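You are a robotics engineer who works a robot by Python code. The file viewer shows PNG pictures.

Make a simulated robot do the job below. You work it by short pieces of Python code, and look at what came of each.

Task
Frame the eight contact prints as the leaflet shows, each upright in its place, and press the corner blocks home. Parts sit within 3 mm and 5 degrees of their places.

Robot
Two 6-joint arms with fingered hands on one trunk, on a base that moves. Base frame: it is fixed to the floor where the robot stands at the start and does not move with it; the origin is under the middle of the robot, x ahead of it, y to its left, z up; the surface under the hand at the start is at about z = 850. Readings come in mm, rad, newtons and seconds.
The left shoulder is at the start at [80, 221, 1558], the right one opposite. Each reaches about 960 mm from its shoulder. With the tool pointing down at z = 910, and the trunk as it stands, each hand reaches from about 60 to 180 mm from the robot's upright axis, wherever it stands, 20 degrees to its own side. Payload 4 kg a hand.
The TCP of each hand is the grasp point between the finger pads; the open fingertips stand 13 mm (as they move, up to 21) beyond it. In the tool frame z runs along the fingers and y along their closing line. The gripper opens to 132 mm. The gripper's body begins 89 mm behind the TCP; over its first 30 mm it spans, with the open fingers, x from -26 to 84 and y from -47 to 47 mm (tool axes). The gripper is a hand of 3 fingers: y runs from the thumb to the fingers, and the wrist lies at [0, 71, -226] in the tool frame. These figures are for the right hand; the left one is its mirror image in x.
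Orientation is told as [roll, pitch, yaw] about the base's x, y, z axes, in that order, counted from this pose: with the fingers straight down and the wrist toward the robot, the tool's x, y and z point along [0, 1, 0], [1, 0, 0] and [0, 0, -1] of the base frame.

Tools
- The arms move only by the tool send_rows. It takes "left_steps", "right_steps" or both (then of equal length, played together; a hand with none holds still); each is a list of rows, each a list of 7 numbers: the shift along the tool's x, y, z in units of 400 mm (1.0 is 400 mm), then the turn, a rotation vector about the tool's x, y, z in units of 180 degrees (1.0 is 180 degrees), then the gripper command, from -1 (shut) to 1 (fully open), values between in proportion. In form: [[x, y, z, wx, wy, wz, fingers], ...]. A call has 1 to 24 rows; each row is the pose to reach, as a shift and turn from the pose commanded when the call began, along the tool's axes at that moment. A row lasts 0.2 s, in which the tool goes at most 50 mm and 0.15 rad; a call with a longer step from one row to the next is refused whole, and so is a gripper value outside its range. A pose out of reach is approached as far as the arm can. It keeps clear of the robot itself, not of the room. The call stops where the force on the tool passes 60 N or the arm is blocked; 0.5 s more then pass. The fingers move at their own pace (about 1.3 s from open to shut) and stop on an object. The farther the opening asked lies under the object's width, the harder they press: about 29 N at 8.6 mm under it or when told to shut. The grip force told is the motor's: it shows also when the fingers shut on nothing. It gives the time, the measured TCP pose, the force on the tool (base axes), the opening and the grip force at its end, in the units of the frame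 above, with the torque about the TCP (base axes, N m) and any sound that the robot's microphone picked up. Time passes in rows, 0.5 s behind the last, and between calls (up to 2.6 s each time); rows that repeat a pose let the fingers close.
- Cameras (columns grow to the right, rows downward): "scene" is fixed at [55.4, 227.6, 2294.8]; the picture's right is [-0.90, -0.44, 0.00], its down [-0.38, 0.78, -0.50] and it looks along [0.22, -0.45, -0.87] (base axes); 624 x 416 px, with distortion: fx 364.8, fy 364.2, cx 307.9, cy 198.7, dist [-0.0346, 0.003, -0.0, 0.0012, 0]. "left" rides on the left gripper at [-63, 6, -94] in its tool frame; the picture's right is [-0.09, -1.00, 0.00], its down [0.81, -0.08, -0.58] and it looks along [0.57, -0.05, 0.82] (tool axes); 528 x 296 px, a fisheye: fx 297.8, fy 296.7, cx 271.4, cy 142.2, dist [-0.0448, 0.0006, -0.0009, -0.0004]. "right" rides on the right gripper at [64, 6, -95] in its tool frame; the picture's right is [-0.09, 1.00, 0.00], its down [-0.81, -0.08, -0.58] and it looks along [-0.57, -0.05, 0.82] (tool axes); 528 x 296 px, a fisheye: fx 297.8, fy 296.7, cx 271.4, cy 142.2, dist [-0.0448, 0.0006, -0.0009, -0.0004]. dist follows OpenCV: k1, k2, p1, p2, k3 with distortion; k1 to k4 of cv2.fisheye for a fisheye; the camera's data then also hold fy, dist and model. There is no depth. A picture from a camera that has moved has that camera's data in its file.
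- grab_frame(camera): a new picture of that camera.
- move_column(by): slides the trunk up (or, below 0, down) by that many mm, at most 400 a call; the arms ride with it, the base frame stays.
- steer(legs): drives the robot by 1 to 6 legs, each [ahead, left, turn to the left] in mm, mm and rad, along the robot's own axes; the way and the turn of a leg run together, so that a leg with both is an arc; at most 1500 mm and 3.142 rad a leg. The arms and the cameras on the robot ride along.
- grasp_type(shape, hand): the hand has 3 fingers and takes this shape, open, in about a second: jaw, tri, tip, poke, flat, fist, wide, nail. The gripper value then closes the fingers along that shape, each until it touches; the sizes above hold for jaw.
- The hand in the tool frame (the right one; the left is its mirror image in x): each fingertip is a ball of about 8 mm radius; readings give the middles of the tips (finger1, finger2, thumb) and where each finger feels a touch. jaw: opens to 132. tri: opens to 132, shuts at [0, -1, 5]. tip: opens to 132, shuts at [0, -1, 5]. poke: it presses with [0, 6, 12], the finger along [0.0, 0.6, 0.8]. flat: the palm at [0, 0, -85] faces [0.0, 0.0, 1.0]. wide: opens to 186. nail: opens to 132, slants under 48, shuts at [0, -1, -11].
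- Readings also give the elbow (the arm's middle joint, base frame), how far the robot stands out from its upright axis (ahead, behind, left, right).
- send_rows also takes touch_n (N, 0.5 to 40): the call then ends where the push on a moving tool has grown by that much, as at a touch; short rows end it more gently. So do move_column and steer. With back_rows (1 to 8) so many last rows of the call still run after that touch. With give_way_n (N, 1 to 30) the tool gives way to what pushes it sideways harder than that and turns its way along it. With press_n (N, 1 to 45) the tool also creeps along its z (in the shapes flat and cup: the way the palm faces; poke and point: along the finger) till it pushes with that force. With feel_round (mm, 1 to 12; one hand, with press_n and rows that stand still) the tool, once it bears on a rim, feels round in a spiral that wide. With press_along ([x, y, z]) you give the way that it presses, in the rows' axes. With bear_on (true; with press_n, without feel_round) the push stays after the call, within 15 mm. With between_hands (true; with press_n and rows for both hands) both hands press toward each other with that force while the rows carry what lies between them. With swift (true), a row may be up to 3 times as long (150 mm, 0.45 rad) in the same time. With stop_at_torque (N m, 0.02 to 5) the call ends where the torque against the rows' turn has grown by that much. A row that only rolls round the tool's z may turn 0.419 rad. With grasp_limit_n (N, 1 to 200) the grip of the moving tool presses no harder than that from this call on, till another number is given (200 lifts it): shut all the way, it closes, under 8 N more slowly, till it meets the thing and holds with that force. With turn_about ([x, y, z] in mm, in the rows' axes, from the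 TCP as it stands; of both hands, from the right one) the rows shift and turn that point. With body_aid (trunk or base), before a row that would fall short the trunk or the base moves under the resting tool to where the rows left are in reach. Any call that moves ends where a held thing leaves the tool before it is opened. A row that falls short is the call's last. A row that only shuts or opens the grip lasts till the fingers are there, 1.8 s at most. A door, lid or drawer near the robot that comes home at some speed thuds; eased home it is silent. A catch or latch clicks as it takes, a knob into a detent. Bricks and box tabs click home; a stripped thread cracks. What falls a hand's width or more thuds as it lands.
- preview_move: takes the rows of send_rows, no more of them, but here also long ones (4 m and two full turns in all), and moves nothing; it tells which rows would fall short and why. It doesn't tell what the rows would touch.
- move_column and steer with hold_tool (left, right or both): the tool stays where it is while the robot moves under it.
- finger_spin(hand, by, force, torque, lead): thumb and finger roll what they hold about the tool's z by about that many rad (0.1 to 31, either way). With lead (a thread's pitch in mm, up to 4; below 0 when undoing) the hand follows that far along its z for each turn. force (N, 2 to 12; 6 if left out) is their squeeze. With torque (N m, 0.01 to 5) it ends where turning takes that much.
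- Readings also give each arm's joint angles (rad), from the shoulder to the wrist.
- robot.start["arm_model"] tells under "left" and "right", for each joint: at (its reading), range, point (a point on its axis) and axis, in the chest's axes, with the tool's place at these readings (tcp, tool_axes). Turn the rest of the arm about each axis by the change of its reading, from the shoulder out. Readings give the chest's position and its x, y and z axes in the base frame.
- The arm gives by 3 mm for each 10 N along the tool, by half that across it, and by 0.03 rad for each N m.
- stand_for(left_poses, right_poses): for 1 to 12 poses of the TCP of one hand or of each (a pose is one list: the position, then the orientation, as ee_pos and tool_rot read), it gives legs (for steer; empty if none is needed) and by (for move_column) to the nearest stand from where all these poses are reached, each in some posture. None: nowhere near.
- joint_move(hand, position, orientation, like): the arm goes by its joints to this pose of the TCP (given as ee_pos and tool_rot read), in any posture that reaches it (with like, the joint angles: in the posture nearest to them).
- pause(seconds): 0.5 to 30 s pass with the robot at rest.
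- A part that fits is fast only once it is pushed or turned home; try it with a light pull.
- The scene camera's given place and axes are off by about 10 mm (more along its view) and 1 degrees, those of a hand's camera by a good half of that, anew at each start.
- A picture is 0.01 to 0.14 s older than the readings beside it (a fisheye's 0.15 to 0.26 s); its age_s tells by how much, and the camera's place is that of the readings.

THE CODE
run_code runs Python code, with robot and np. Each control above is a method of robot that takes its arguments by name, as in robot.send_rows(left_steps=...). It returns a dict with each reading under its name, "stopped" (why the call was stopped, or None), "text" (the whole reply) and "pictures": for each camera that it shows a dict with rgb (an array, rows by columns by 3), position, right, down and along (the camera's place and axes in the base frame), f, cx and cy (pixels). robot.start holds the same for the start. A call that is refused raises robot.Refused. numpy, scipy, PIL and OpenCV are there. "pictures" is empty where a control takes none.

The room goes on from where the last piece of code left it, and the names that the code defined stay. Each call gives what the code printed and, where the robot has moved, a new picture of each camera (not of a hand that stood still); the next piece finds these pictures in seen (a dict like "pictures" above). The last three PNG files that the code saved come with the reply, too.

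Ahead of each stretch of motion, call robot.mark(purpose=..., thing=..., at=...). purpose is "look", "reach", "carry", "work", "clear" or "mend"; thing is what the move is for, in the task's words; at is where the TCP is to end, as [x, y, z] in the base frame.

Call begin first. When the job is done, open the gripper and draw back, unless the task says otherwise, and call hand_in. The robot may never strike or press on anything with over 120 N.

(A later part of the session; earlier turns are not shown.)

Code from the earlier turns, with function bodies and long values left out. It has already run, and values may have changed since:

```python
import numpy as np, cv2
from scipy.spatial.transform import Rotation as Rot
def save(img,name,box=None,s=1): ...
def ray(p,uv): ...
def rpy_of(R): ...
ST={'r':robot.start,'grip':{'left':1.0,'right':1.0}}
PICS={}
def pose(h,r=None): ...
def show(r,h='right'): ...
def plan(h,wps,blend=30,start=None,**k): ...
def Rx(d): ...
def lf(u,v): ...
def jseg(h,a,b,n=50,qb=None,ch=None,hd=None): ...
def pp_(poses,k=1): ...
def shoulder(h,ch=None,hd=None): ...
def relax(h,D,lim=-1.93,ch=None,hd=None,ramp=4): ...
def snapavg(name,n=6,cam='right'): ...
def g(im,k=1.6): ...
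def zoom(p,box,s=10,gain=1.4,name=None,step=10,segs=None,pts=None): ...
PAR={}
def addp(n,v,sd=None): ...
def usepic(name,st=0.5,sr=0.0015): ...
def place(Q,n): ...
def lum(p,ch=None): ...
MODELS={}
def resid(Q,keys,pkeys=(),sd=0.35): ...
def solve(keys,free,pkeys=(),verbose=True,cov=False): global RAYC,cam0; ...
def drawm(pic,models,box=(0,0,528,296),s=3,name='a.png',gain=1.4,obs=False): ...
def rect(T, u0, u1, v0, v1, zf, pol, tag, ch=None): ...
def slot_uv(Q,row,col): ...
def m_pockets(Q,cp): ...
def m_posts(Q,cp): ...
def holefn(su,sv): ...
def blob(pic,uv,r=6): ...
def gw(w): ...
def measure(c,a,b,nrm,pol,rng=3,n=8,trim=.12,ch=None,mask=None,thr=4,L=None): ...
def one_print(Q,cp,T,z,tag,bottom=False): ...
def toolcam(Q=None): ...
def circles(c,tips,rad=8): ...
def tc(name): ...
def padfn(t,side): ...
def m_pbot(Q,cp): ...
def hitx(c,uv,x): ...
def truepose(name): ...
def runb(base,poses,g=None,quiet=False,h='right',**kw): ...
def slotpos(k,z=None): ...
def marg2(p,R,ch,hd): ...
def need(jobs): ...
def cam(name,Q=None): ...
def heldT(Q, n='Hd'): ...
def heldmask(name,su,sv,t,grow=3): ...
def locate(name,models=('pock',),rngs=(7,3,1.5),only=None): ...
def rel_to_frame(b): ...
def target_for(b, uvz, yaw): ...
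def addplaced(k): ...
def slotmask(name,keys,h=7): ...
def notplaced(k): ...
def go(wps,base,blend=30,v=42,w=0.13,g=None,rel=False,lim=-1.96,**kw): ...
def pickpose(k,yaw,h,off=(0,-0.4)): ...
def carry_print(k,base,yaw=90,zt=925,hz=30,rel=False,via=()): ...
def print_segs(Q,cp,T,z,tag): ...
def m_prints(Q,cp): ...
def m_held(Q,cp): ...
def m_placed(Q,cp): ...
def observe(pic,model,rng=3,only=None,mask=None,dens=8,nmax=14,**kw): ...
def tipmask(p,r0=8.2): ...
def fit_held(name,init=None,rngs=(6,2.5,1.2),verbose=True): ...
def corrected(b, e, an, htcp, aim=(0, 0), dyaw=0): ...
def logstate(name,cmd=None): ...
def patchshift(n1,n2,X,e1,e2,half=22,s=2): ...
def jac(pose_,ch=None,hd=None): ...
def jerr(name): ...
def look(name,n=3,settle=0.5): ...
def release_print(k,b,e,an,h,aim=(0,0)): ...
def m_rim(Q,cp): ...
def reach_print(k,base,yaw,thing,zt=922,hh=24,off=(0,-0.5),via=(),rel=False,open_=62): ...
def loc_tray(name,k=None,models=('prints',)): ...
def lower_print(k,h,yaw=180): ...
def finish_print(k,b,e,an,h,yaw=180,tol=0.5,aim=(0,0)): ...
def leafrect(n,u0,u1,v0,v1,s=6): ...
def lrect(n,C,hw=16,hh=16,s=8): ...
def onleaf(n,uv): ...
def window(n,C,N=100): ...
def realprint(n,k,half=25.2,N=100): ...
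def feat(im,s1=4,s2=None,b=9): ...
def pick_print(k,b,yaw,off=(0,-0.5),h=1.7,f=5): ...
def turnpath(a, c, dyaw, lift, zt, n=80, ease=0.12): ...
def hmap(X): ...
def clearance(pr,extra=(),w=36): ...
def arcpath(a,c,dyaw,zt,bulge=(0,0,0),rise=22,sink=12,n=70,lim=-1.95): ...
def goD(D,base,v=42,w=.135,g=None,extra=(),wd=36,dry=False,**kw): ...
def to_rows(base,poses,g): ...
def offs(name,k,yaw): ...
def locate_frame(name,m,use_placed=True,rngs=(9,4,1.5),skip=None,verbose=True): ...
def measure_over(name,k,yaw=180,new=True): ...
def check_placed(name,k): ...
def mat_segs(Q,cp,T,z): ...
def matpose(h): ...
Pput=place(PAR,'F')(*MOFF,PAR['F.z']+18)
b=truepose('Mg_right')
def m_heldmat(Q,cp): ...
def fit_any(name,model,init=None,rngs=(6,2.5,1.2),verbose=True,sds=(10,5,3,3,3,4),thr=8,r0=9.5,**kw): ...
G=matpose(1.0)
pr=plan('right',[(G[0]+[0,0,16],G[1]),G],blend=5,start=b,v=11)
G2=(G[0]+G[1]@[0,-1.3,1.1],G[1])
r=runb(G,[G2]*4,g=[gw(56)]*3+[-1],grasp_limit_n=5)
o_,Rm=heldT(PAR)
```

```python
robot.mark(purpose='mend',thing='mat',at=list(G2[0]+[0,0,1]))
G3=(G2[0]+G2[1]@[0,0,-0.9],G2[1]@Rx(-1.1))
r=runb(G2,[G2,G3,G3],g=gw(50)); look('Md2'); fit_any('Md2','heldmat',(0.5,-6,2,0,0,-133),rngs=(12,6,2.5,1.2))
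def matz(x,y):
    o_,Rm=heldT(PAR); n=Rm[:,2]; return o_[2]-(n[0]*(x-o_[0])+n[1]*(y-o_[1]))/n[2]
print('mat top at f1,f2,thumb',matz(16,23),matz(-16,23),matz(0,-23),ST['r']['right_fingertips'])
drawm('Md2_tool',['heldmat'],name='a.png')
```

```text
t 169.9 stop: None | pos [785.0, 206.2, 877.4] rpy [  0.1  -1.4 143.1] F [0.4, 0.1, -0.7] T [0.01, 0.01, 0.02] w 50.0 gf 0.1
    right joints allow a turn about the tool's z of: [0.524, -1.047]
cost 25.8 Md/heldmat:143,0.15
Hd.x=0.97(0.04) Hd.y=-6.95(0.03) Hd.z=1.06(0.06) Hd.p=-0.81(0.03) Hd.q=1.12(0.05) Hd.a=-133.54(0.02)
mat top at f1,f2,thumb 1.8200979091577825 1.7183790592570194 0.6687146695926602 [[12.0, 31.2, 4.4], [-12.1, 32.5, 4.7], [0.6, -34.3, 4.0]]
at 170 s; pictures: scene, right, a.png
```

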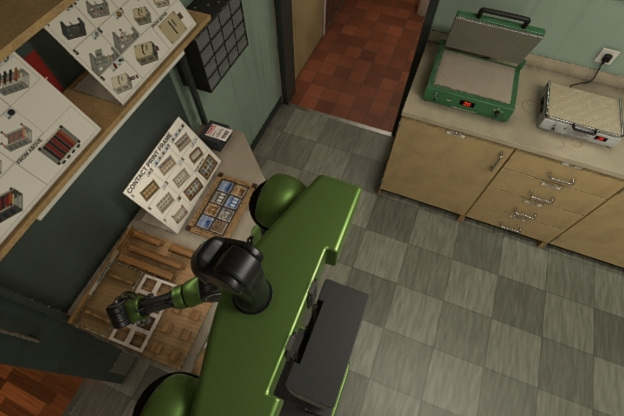

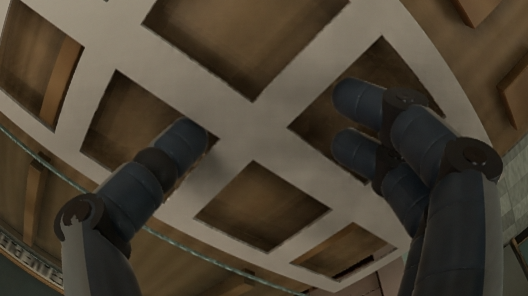

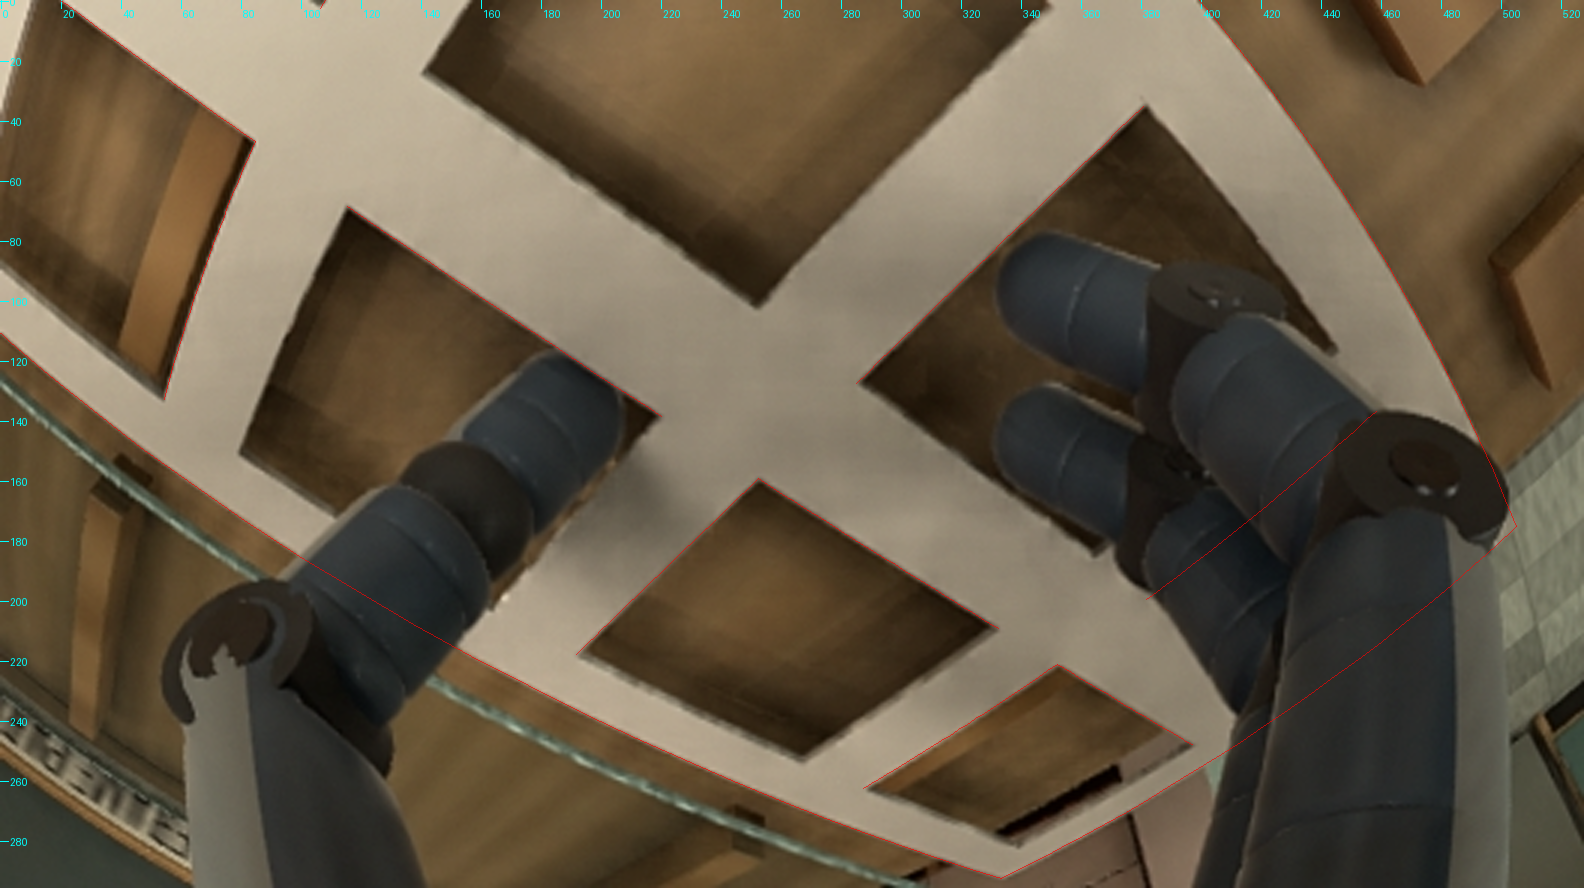

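```python
G4=(G3[0]+G3[1]@[0.4,0,-0.7],G3[1])
r=runb(G3,[G4,G4],quiet=True); look('Md3'); fit_any('Md3','heldmat',rngs=(3,1.2)); zz=np.array([matz(16,23),matz(-16,23),matz(0,-23)]); print('mat top',zz)
if 1.9<zz[:2].mean()<2.95:
    r=runb(G4,[G4],g=gw(38.5),grasp_limit_n=3); print(r['right_fingertips'])
    look('Mc3'); fit_any('Mc3','heldmat'); show(ST['r']); print('mat top',matz(16,23),matz(-16,23),matz(0,-23))
```

```text
cost 27.1 Md/heldmat:143,0.16
Hd.x=0.27(0.04) Hd.y=-6.06(0.03) Hd.z=1.52(0.06) Hd.p=-0.82(0.03) Hd.q=1.09(0.05) Hd.a=-133.53(0.03)
mat top [2.25 2.16 1.12]
t 172.9 stop: None | pos [785.2, 203.6, 878.0] rpy [  0.2  -1.4 143.1] F [0.0, 0.4, -0.1] T [0.02, 0.01, 0.01] w 41.4 gf 3.1
    right_touch: [[15.5, 22.7, 5.2], [-16.3, 23.2, 4.7], [1.0, -23.9, 3.9]]
    right joints allow a turn about the tool's z of: [0.524, -1.047]
[[11.7, 27.8, 5.4], [-12.4, 28.0, 4.8], [-0.5, -30.2, 4.1]]
cost 24.9 Mc/heldmat:142,0.15
Hd.x=0.67(0.04) Hd.y=-6.61(0.03) Hd.z=1.32(0.05) Hd.p=-0.78(0.03) Hd.q=1.08(0.05) Hd.a=-132.69(0.03)
t 173.4 stop: None | pos [785.2, 203.6, 877.9] rpy [  0.2  -1.4 143.1] F [-0.3, -0.2, 0.1] T [-0.02, 0.03, 0.03] w 42.2 gf 3.0
    right_touch: [[16.4, 23.9, 5.7], [-15.8, 23.3, 4.5], [1.1, -23.5, 4.3]]
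mat top 2.043318287647181 1.952596010860363 0.9370651875791359
at 173 s; pictures: scene, right
```

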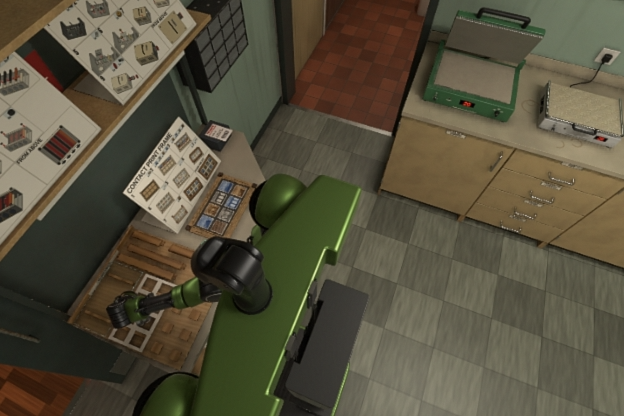

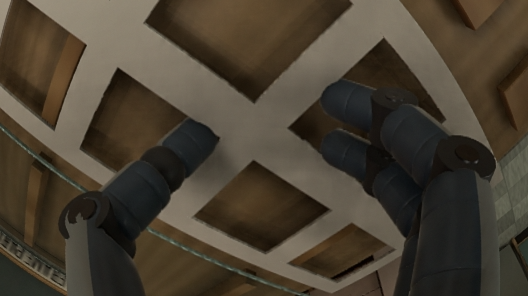

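```python
robot.mark(purpose='carry',thing='mat',at=list(Pput))
U=(G4[0]+[0,0,10],G4[1])
r=runb(G4,plan('right',[U],start=G4,v=4)); look('Mu'); fit_any('Mu','heldmat'); show(ST['r']); print('mat top',matz(16,23),matz(-16,23),matz(0,-23))
```

```text
t 174.8 stop: None | pos [783.9, 204.0, 888.0] rpy [  0.1  -1.4 143.1] F [-1.0, -0.2, 0.1] T [-0.01, 0.01, 0.0] w 42.2 gf 2.6
    right_touch: [[16.6, 23.2, 4.9], [-15.9, 23.2, 4.3], [0.6, -24.3, 3.2]]
    right joints allow a turn about the tool's z of: [0.524, -1.047]
cost 28.6 M/heldmat:142,0.17
Hd.x=0.70(0.04) Hd.y=-6.62(0.03) Hd.z=1.33(0.06) Hd.p=-0.68(0.03) Hd.q=0.97(0.05) Hd.a=-132.71(0.03)
t 175.3 stop: None | pos [783.9, 204.1, 888.0] rpy [  0.2  -1.4 143.1] F [-0.1, 0.5, -0.8] T [0.03, -0.01, -0.02] w 42.2 gf 3.0
    right_touch: [[16.0, 23.1, 5.1], [-15.4, 22.3, 5.0], [1.1, -24.5, 4.3]]
mat top 1.980684376617609 1.892583857889624 0.9903451567998673
at 175 s; pictures: scene, right
```

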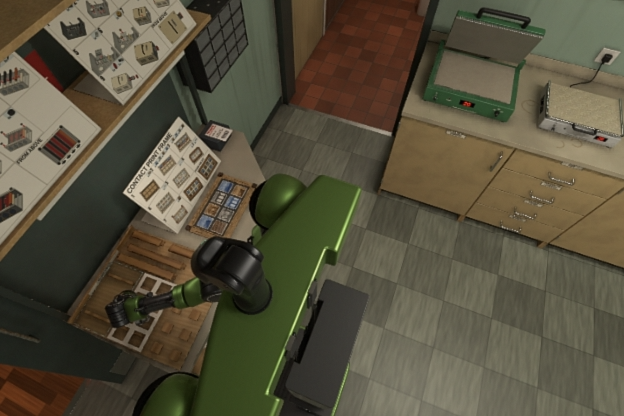

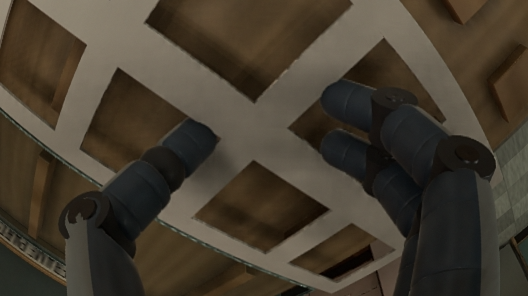

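```python
Tg=target_for(None,[0,0,30],0); print(Tg[0],np.degrees(rpy_of(Tg[1])))
MC=[list(heldT(PAR)[0]+heldT(PAR)[1]@np.array([a,b_,-2])) for a in (74,-74) for b_ in (134,0,-134)]
D=arcpath(U,Tg,-1.4,925,rise=18,sink=10)
r=goD(D,U,v=30,extra=MC,wd=29)
p=look('Mh'); fit_any('Mh','heldmat'); print('mat top',matz(16,23),matz(-16,23),matz(0,-23))
drawm('Mh_right',['placed','rim','post'],name='a.png')
```

```text
[ 758.87 -328.17  896.44] [  0.16  -1.18 141.74]
rows 22 margin 0.16 jump 0.11 every row is in reach 
clear [ 6 18 23 25 27 28 23 24 24 24 24 25 25 31 30 29 31 29 27 22 14  7] max tilt 1
t 180.7 stop: None | pos [756.1, -328.3, 893.4] rpy [  0.3  -1.3 141.6] F [0.2, 0.5, -0.2] T [0.01, 0.04, -0.01] w 42.2 gf 3.4
    right_touch: [[15.9, 22.6, 4.5], [-15.6, 22.8, 5.0], [-0.1, -24.0, 3.6]]
    right joints allow a turn about the tool's z of: [2.269, 0.0]
cost 21.0 M/heldmat:142,0.15
Hd.x=0.59(0.04) Hd.y=-6.65(0.03) Hd.z=1.40(0.05) Hd.p=-0.65(0.03) Hd.q=1.06(0.05) Hd.a=-132.80(0.03)
mat top 2.0962127835258455 1.96120495030846 1.0488062787452925
at 181 s; pictures: scene, right, a.png
```

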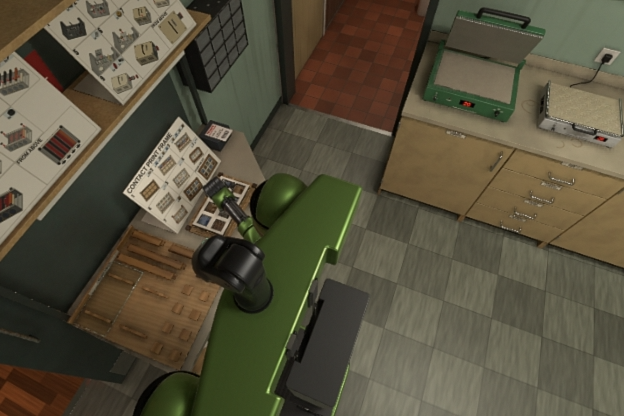

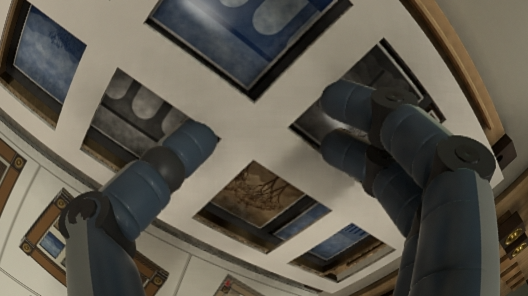

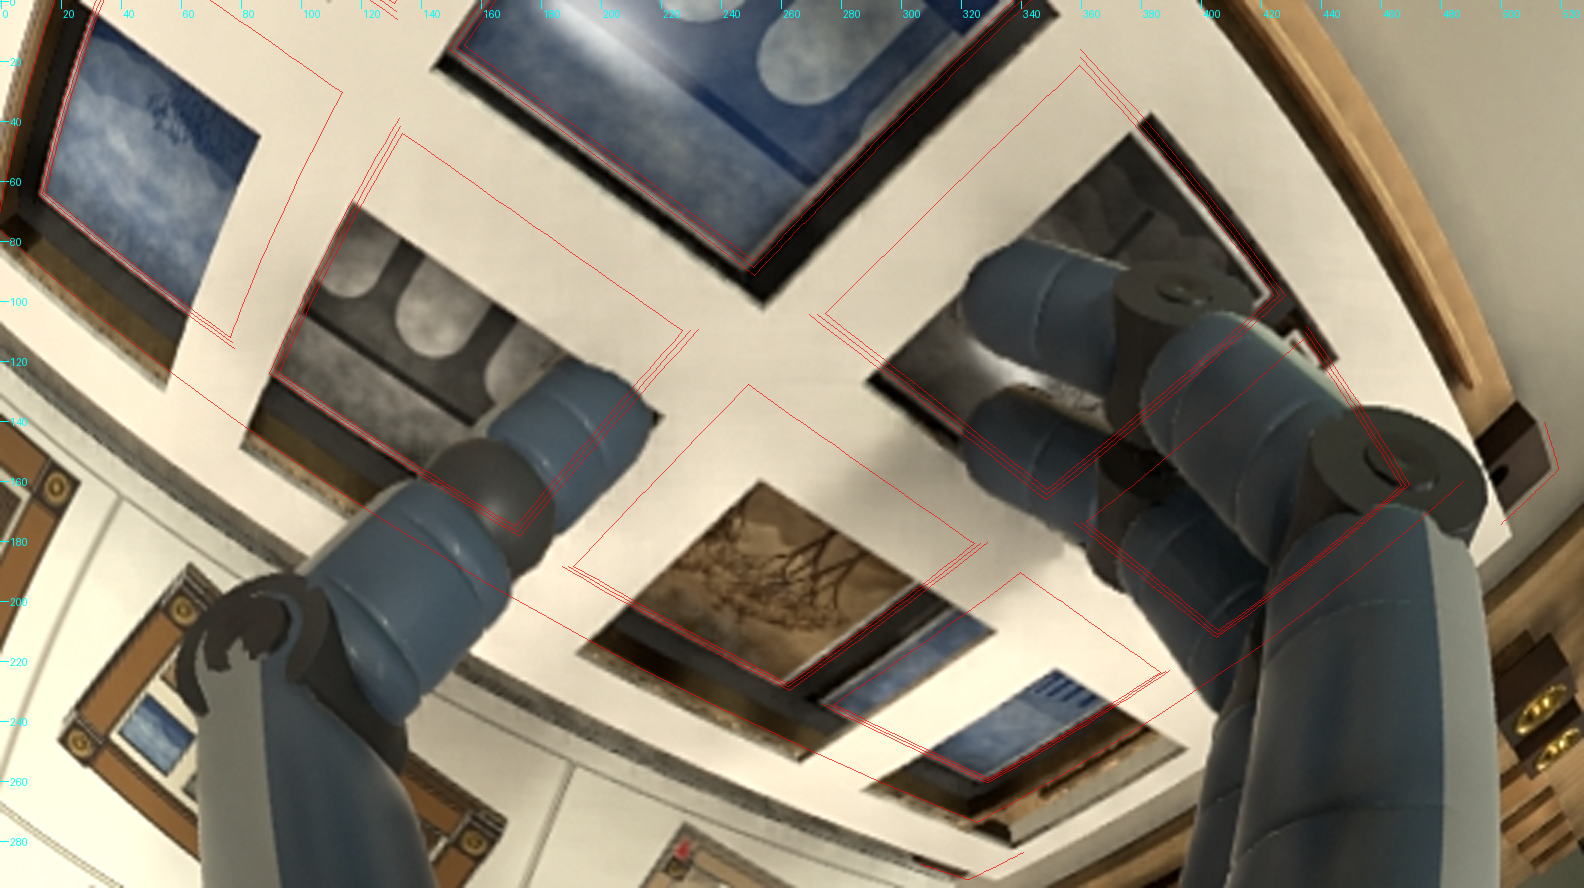

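```python
ORDER=['T3','T2','T1','T4','B1','B3','B2','B4']
GP={'start':0,'drive1':0,'W1':0,'T2r':2,'T1r':3,'T4r':4,'B1r':5,'B3r':6,'B2r':7,'B4r':8}
for n,v in dict(tu=87.3,tv=148.3,tw=1.5,th=3,lu=58,lv=119,ou=99.6,ov=160.4).items(): addp('R.'+n,v)
def m_base(Q,cp):
    T=place(Q,'F'); z=Q['F.z']; o={}; tw=Q['R.tw']; zt=z+Q['R.th']
    o.update(rect(T,-Q['R.ou'],Q['R.ou'],-Q['R.ov'],Q['R.ov'],z,-1,'b',(1,0,-1)))
    for k in list(o):
        a,b_=o[k][0],o[k][1]; d=(b_-a)/np.linalg.norm(b_-a); o[k]=(a+24*d,b_-24*d)+o[k][2:]
        if (cp-a)@o[k][2]>0: o[k]=o[k][:4]+((1,0,0),)
    for s in (1,-1):
        for tag,bx in (('tl%d'%s,(s*Q['R.tu']-tw,s*Q['R.tu']+tw,-Q['R.lv'],Q['R.lv'])),('ts%d'%s,(-Q['R.lu'],Q['R.lu'],s*Q['R.tv']-tw,s*Q['R.tv']+tw))):
            for k,v in rect(T,*bx,lambda m,N: zt if (cp-m)@N>45 else None,-1,tag+'t',(1,0,0)).items():
                if np.linalg.norm(v[1]-v[0])>10: o[k]=v
            for k,v in rect(T,*bx,lambda m,N: z if (cp-m)@N>45 else None,1,tag+'b',(1,0,0)).items():
                if np.linalg.norm(v[1]-v[0])>10: o[k]=v
    return o
MODELS['base']=m_base
drawm('B4r_right',['base'],(60,0,330,296),4,name='a.png'); drawm('W1_right',['base'],name='b.png'); drawm('B1r_right',['base'],(80,0,400,240),4,name='c.png')
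```

```text
at 181 s; pictures: a.png, b.png, c.png
```

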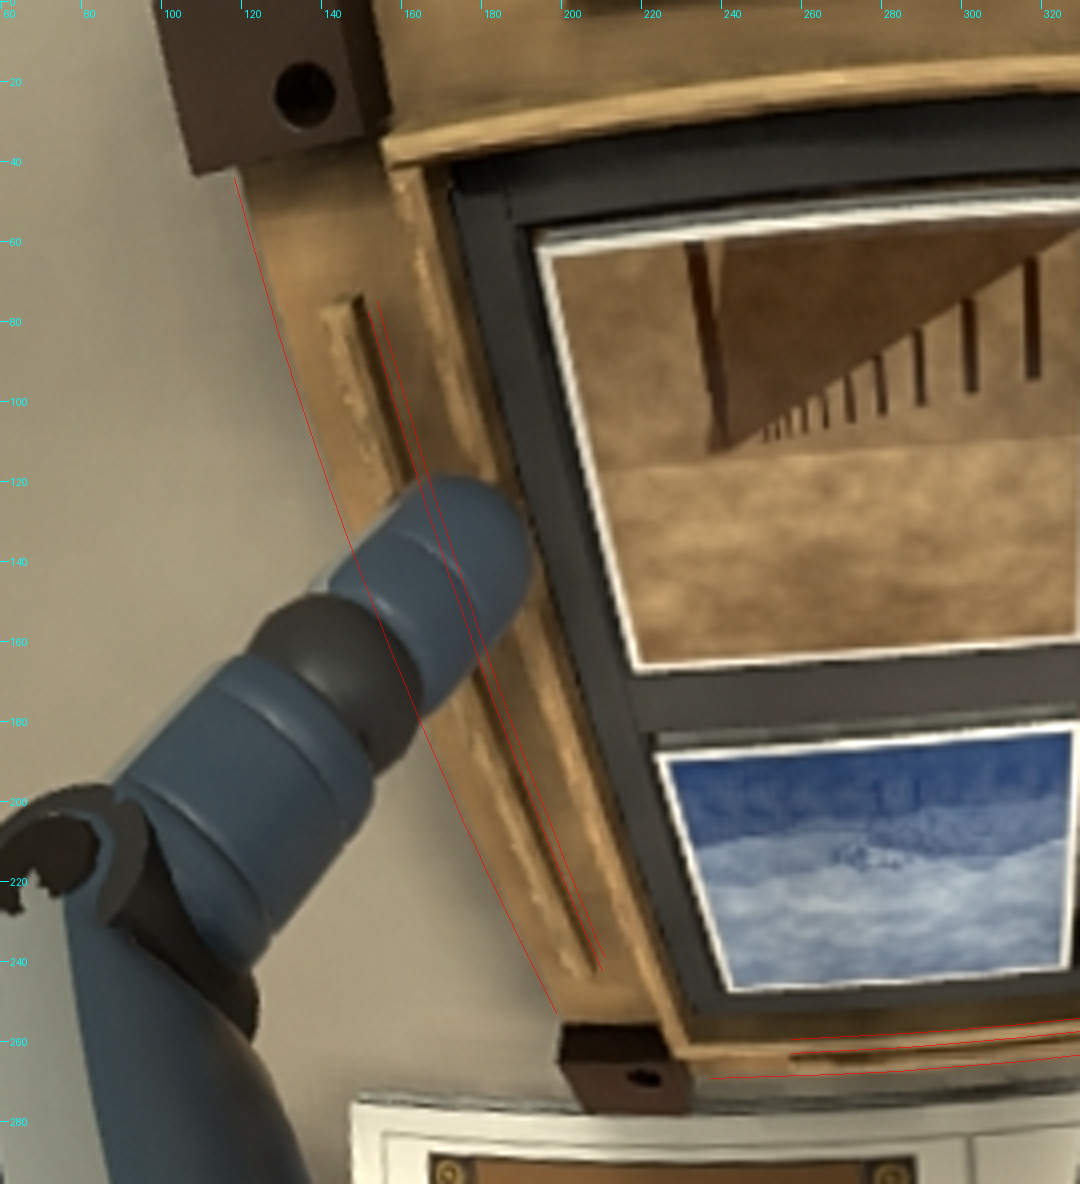

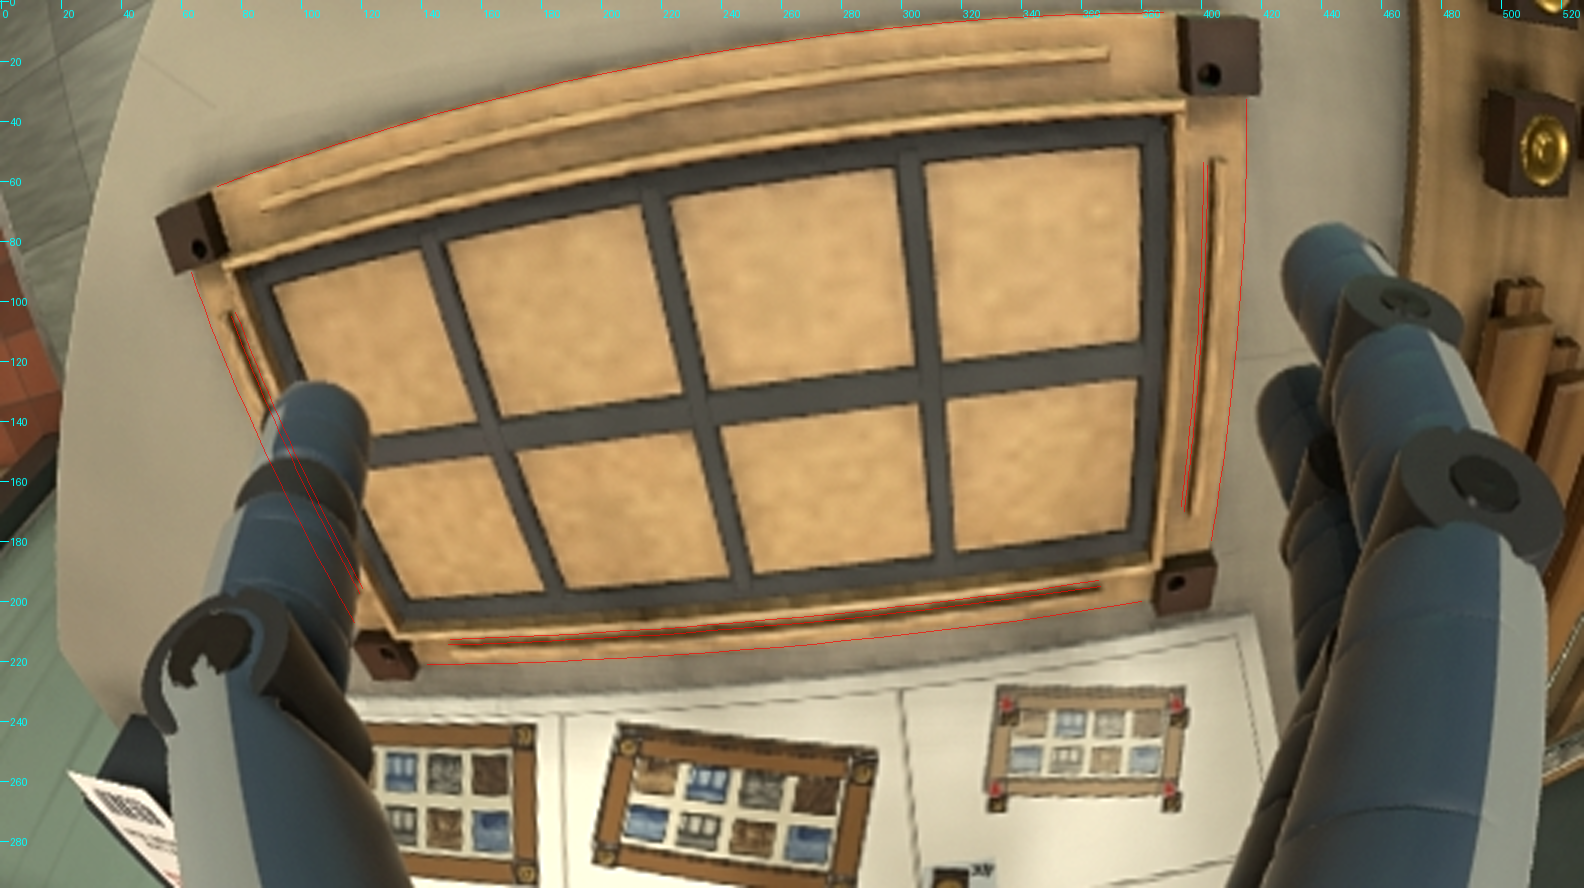

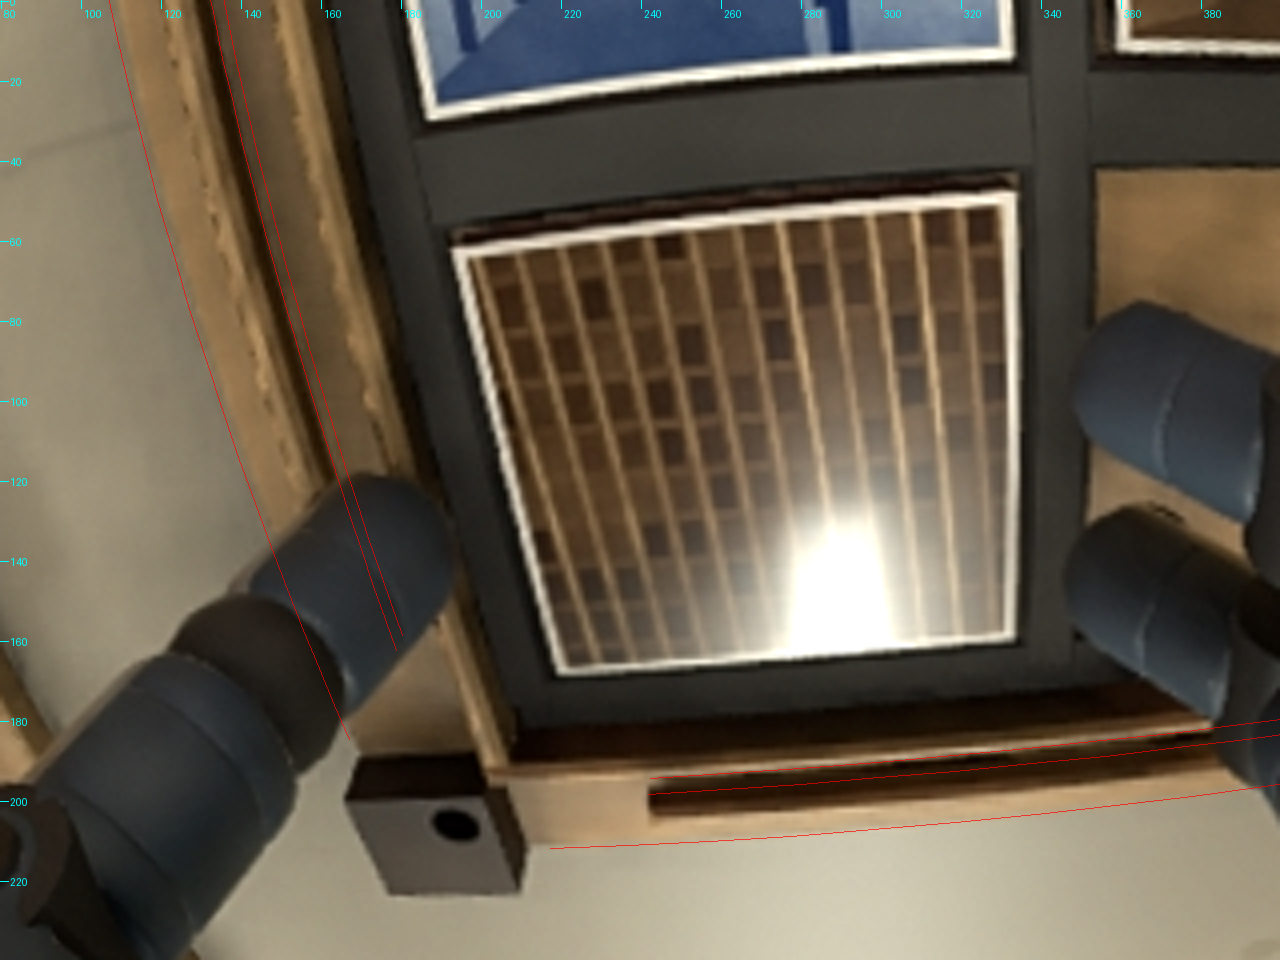

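```python
import inspect, types
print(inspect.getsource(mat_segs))
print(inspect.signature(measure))
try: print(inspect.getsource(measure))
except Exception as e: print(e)
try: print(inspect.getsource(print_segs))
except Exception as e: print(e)
drawm('Mh_right',['placed','rim','post','base'],name='a.png')
save(g(PICS['Mh_right']['rgb'],1.3),'b.png',s=3)
```

```text
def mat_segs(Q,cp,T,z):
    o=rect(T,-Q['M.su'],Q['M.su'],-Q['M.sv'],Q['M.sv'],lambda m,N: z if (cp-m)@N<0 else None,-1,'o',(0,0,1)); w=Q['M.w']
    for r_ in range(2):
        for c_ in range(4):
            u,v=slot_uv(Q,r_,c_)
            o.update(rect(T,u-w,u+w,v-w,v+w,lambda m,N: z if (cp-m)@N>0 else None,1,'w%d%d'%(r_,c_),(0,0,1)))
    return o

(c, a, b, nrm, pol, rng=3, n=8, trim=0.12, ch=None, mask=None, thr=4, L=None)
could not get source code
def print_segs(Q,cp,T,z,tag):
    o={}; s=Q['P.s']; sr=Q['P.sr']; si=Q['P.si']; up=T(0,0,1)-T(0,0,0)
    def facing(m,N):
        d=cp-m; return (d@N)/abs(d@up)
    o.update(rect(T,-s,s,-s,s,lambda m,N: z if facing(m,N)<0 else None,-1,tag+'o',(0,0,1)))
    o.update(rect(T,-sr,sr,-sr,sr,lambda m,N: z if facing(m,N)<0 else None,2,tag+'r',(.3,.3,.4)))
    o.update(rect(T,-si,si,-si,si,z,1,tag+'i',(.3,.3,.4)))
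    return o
at 181 s; pictures: a.png, b.png
```

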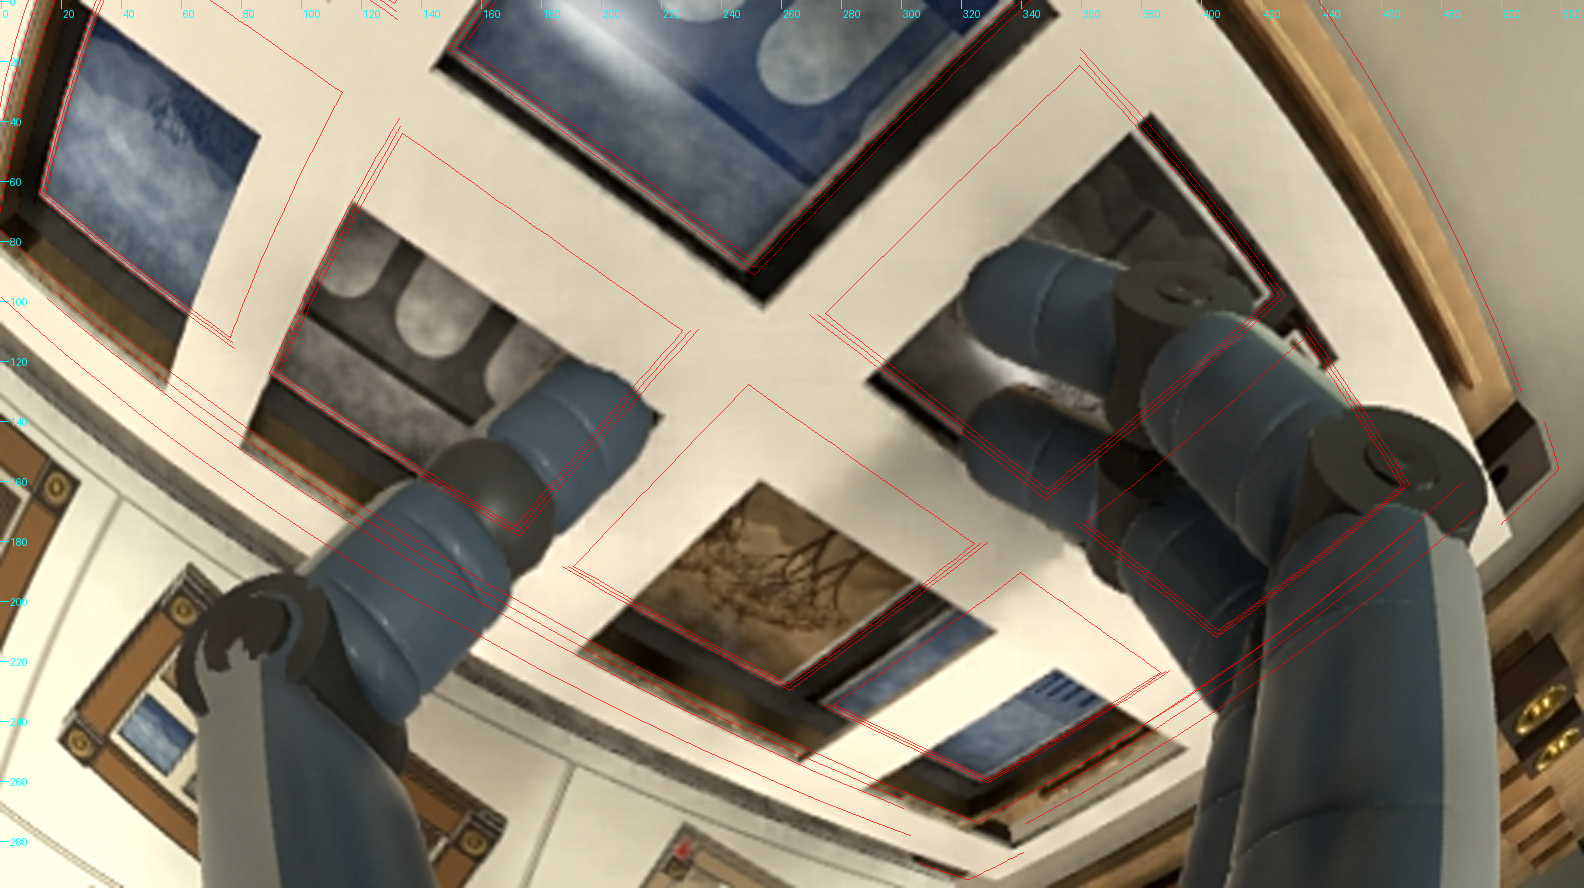

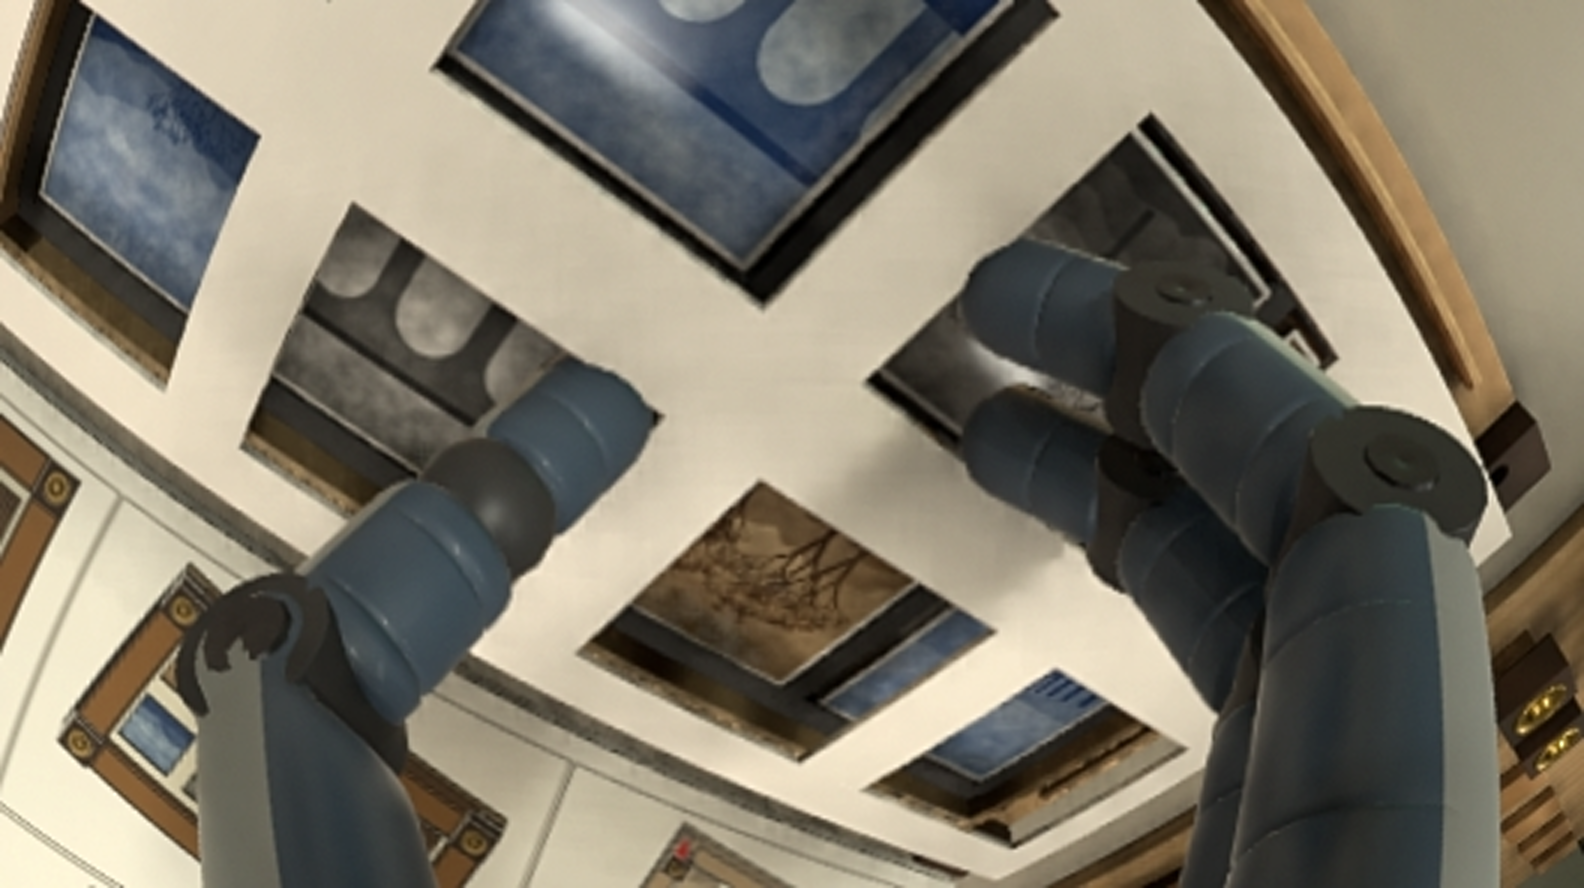

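```python
def matmask(grow=2):
    o_,Rm=heldT(PAR); c=toolcam(); yy,xx=np.mgrid[0:296,0:528]
    d=ray(c,np.c_[xx.ravel(),yy.ravel()].astype(float)); m=np.zeros(296*528,bool)
    for z in (0,-1.8):
        n=Rm[:,2]; t=((o_+n*z-c['position'])@n)/(d@n); X=(c['position']+d*t[:,None]-o_)@Rm
        ins=(t>0)&(abs(X[:,0])<PAR['M.su'])&(abs(X[:,1])<PAR['M.sv'])
        for r_ in range(2):
            for c_ in range(4):
                u,v=slot_uv(PAR,r_,c_); ins&=~((abs(X[:,0]-u)<PAR['M.w'])&(abs(X[:,1]-v)<PAR['M.w']))
        m|=ins
    return cv2.dilate(m.reshape(296,528).astype(np.uint8),np.ones((2*grow+1,2*grow+1),np.uint8))>0
fit_any('Mh','heldmat',rngs=(2,1.2))
print([round(PAR['Hd.'+k],2) for k in 'xyzpqa'])
mm=matmask(2)|PICS['Mh_right']['mask']
pic='Mh_right'
for rng in (5,2.5,1.5):
    print(observe(pic,'post',rng,mask=mm,thr=8,dens=3),observe(pic,'placed',rng,mask=mm,thr=6,dens=4,nmax=20,only=lambda s:s[2] in 'oi'),observe(pic,'base',rng,mask=mm,thr=6,dens=6,nmax=50,only=lambda s:s.startswith('b')))
    solve([(pic,'post'),(pic,'placed'),(pic,'base')],[pic+'.*'])
b=truepose(pic); e,Rr=rel_to_frame(b); print(e,np.degrees(Rot.from_matrix(Rr).as_euler('xyz')), b[0], ST['r']['right_ee_pos'] if 'right_ee_pos' in ST['r'] else pose('right'))
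drawm('Mh_right',['placed','post','base'],name='a.png',obs=True)
```

```text
cost 21.1 M/heldmat:142,0.15
Hd.x=0.59(0.04) Hd.y=-6.66(0.03) Hd.z=1.40(0.05) Hd.p=-0.65(0.03) Hd.q=1.06(0.05) Hd.a=-132.80(0.03)
[np.float64(0.59), np.float64(-6.66), np.float64(1.4), np.float64(-0.65), np.float64(1.06), np.float64(-132.8)]
3 199 19
cost 73.6 Mh/post:3,0.10 Mh/placed:199,0.29 Mh/base:19,0.26

4 207 18
cost 76.1 Mh/post:4,0.08 Mh/placed:207,0.28 Mh/base:18,0.26

4 207 18
cost 73.2 Mh/post:4,0.08 Mh/placed:207,0.29 Mh/base:18,0.29

[-3.19  1.67 28.74] [0.07 0.4  0.1 ] [ 755.48 -326.83  895.29] [756.1, -328.3, 893.3]
at 181 s; pictures: a.png
```

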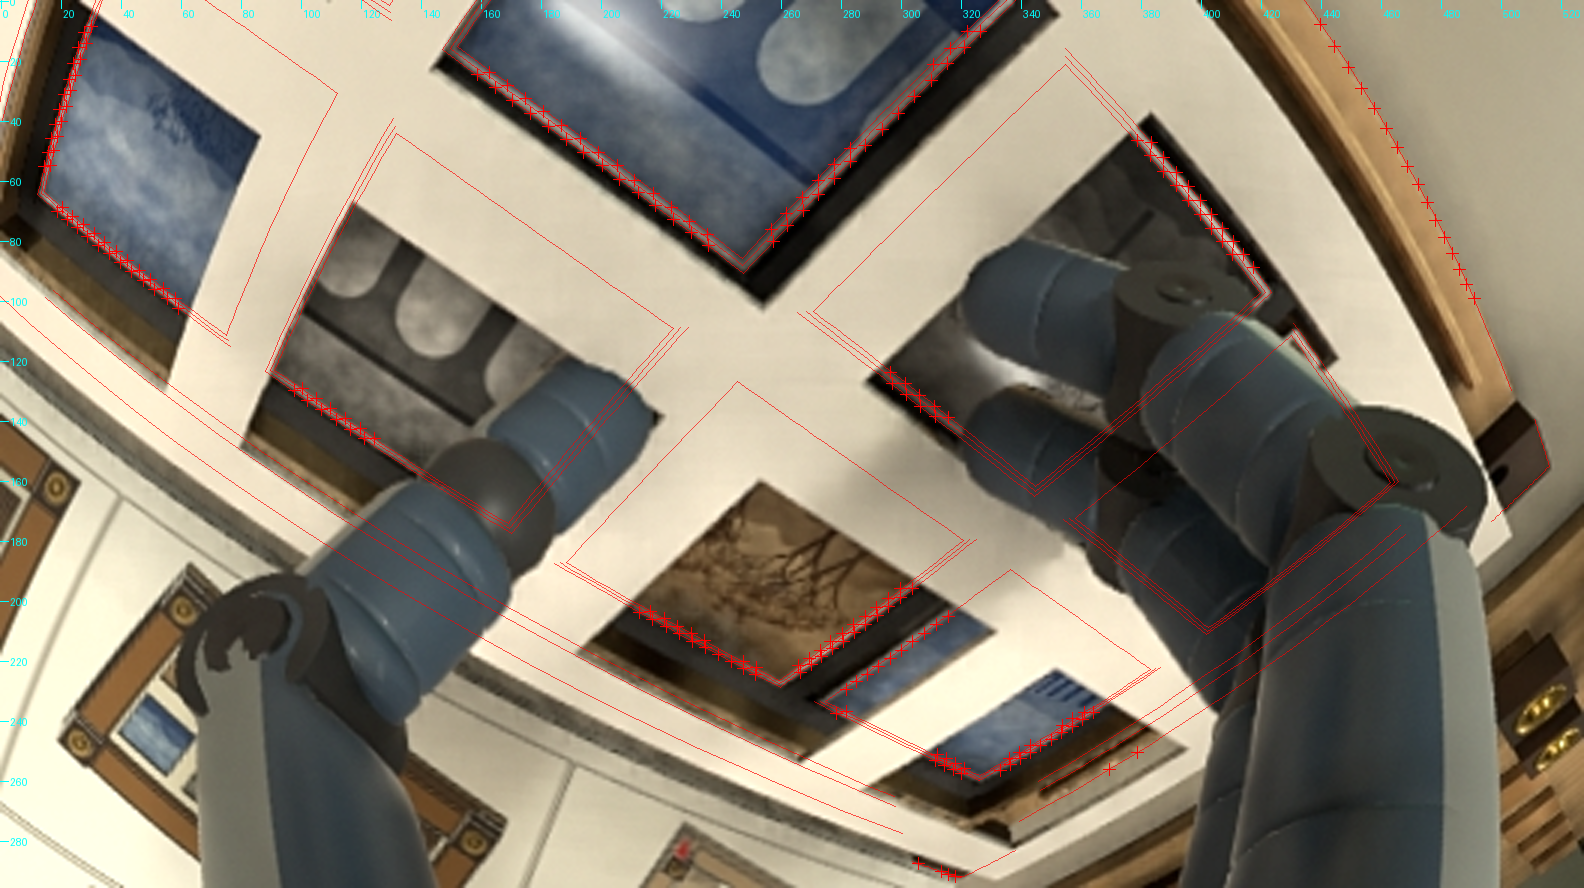

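```python
def locate_mat(name,rngs=(5,2.5,1.5),verbose=True):
    fit_any(name,'heldmat',rngs=(3,1.5),verbose=verbose)
    mm=matmask(2)|PICS[name+'_right']['mask']; pic=name+'_right'
    for rng in rngs:
        observe(pic,'post',rng,mask=mm,thr=8,dens=3);observe(pic,'placed',rng,mask=mm,thr=6,dens=4,nmax=20,only=lambda s:s[2] in 'oi');observe(pic,'base',rng,mask=mm,thr=6,dens=6,nmax=50,only=lambda s:s.startswith('b'))
        solve([(pic,'post'),(pic,'placed'),(pic,'base')],[pic+'.*'],verbose=verbose and rng==rngs[-1])
    b=truepose(pic); e,Rr=rel_to_frame(b); an=np.degrees(Rot.from_matrix(Rr).as_euler('xyz'))
    print('mat',e.round(2),an.round(2),'tcp over floor %.2f'%(b[0][2]-PAR['F.z'])); return b,e,an
def delta_cmd(b,T):
    c=ST['cmd']; return (c[0]+(T[0]-b[0]), T[1]@b[1].T@c[1])
print(ST['cmd'][0],pose('right')[0])
T=target_for(b,[0,0,17.6],0); print(T[0]-b[0],T[0][2]-PAR['F.z'])
c=delta_cmd(b,T); a=ST['cmd']
mid=(np.r_[c[0][:2],a[0][2]-3],c[1])
robot.mark(purpose='carry',thing='mat',at=[float(v) for v in c[0]])
r=runb(a,[mid,(np.r_[c[0][:2],c[0][2]+3],c[1]),c]); ST['cmd']=c
look('Ml'); b,e,an=locate_mat('Ml')
drawm('Ml_right',['placed','post','base'],name='a.png',obs=True)
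```

```text
[ 758.87 -328.17  896.44] [ 756.1 -328.3  893.3]
[  3.31  -1.4  -11.18] 19.138031995450547
t 182.1 stop: None | pos [759.2, -330.5, 882.8] rpy [ -0.1  -1.2 141.2] F [0.4, -0.3, -1.0] T [0.04, 0.01, 0.02] w 42.2 gf 3.0
    right_touch: [[15.6, 23.5, 5.5], [-16.1, 22.7, 4.2], [-0.6, -24.1, 3.6]]
    right joints allow a turn about the tool's z of: [5.934, 0.0]
cost 28.1 M/heldmat:141,0.16
Hd.x=0.54(0.04) Hd.y=-6.68(0.03) Hd.z=1.45(0.05) Hd.p=-0.63(0.03) Hd.q=1.03(0.05) Hd.a=-132.80(0.03)
cost 54.9 Ml/placed:146,0.16 Ml/base:42,0.52

mat [-0.63  0.03 16.4 ] [ 0.3  -0.38 -0.32] tcp over floor 17.98
at 183 s; pictures: scene, right, a.png
```

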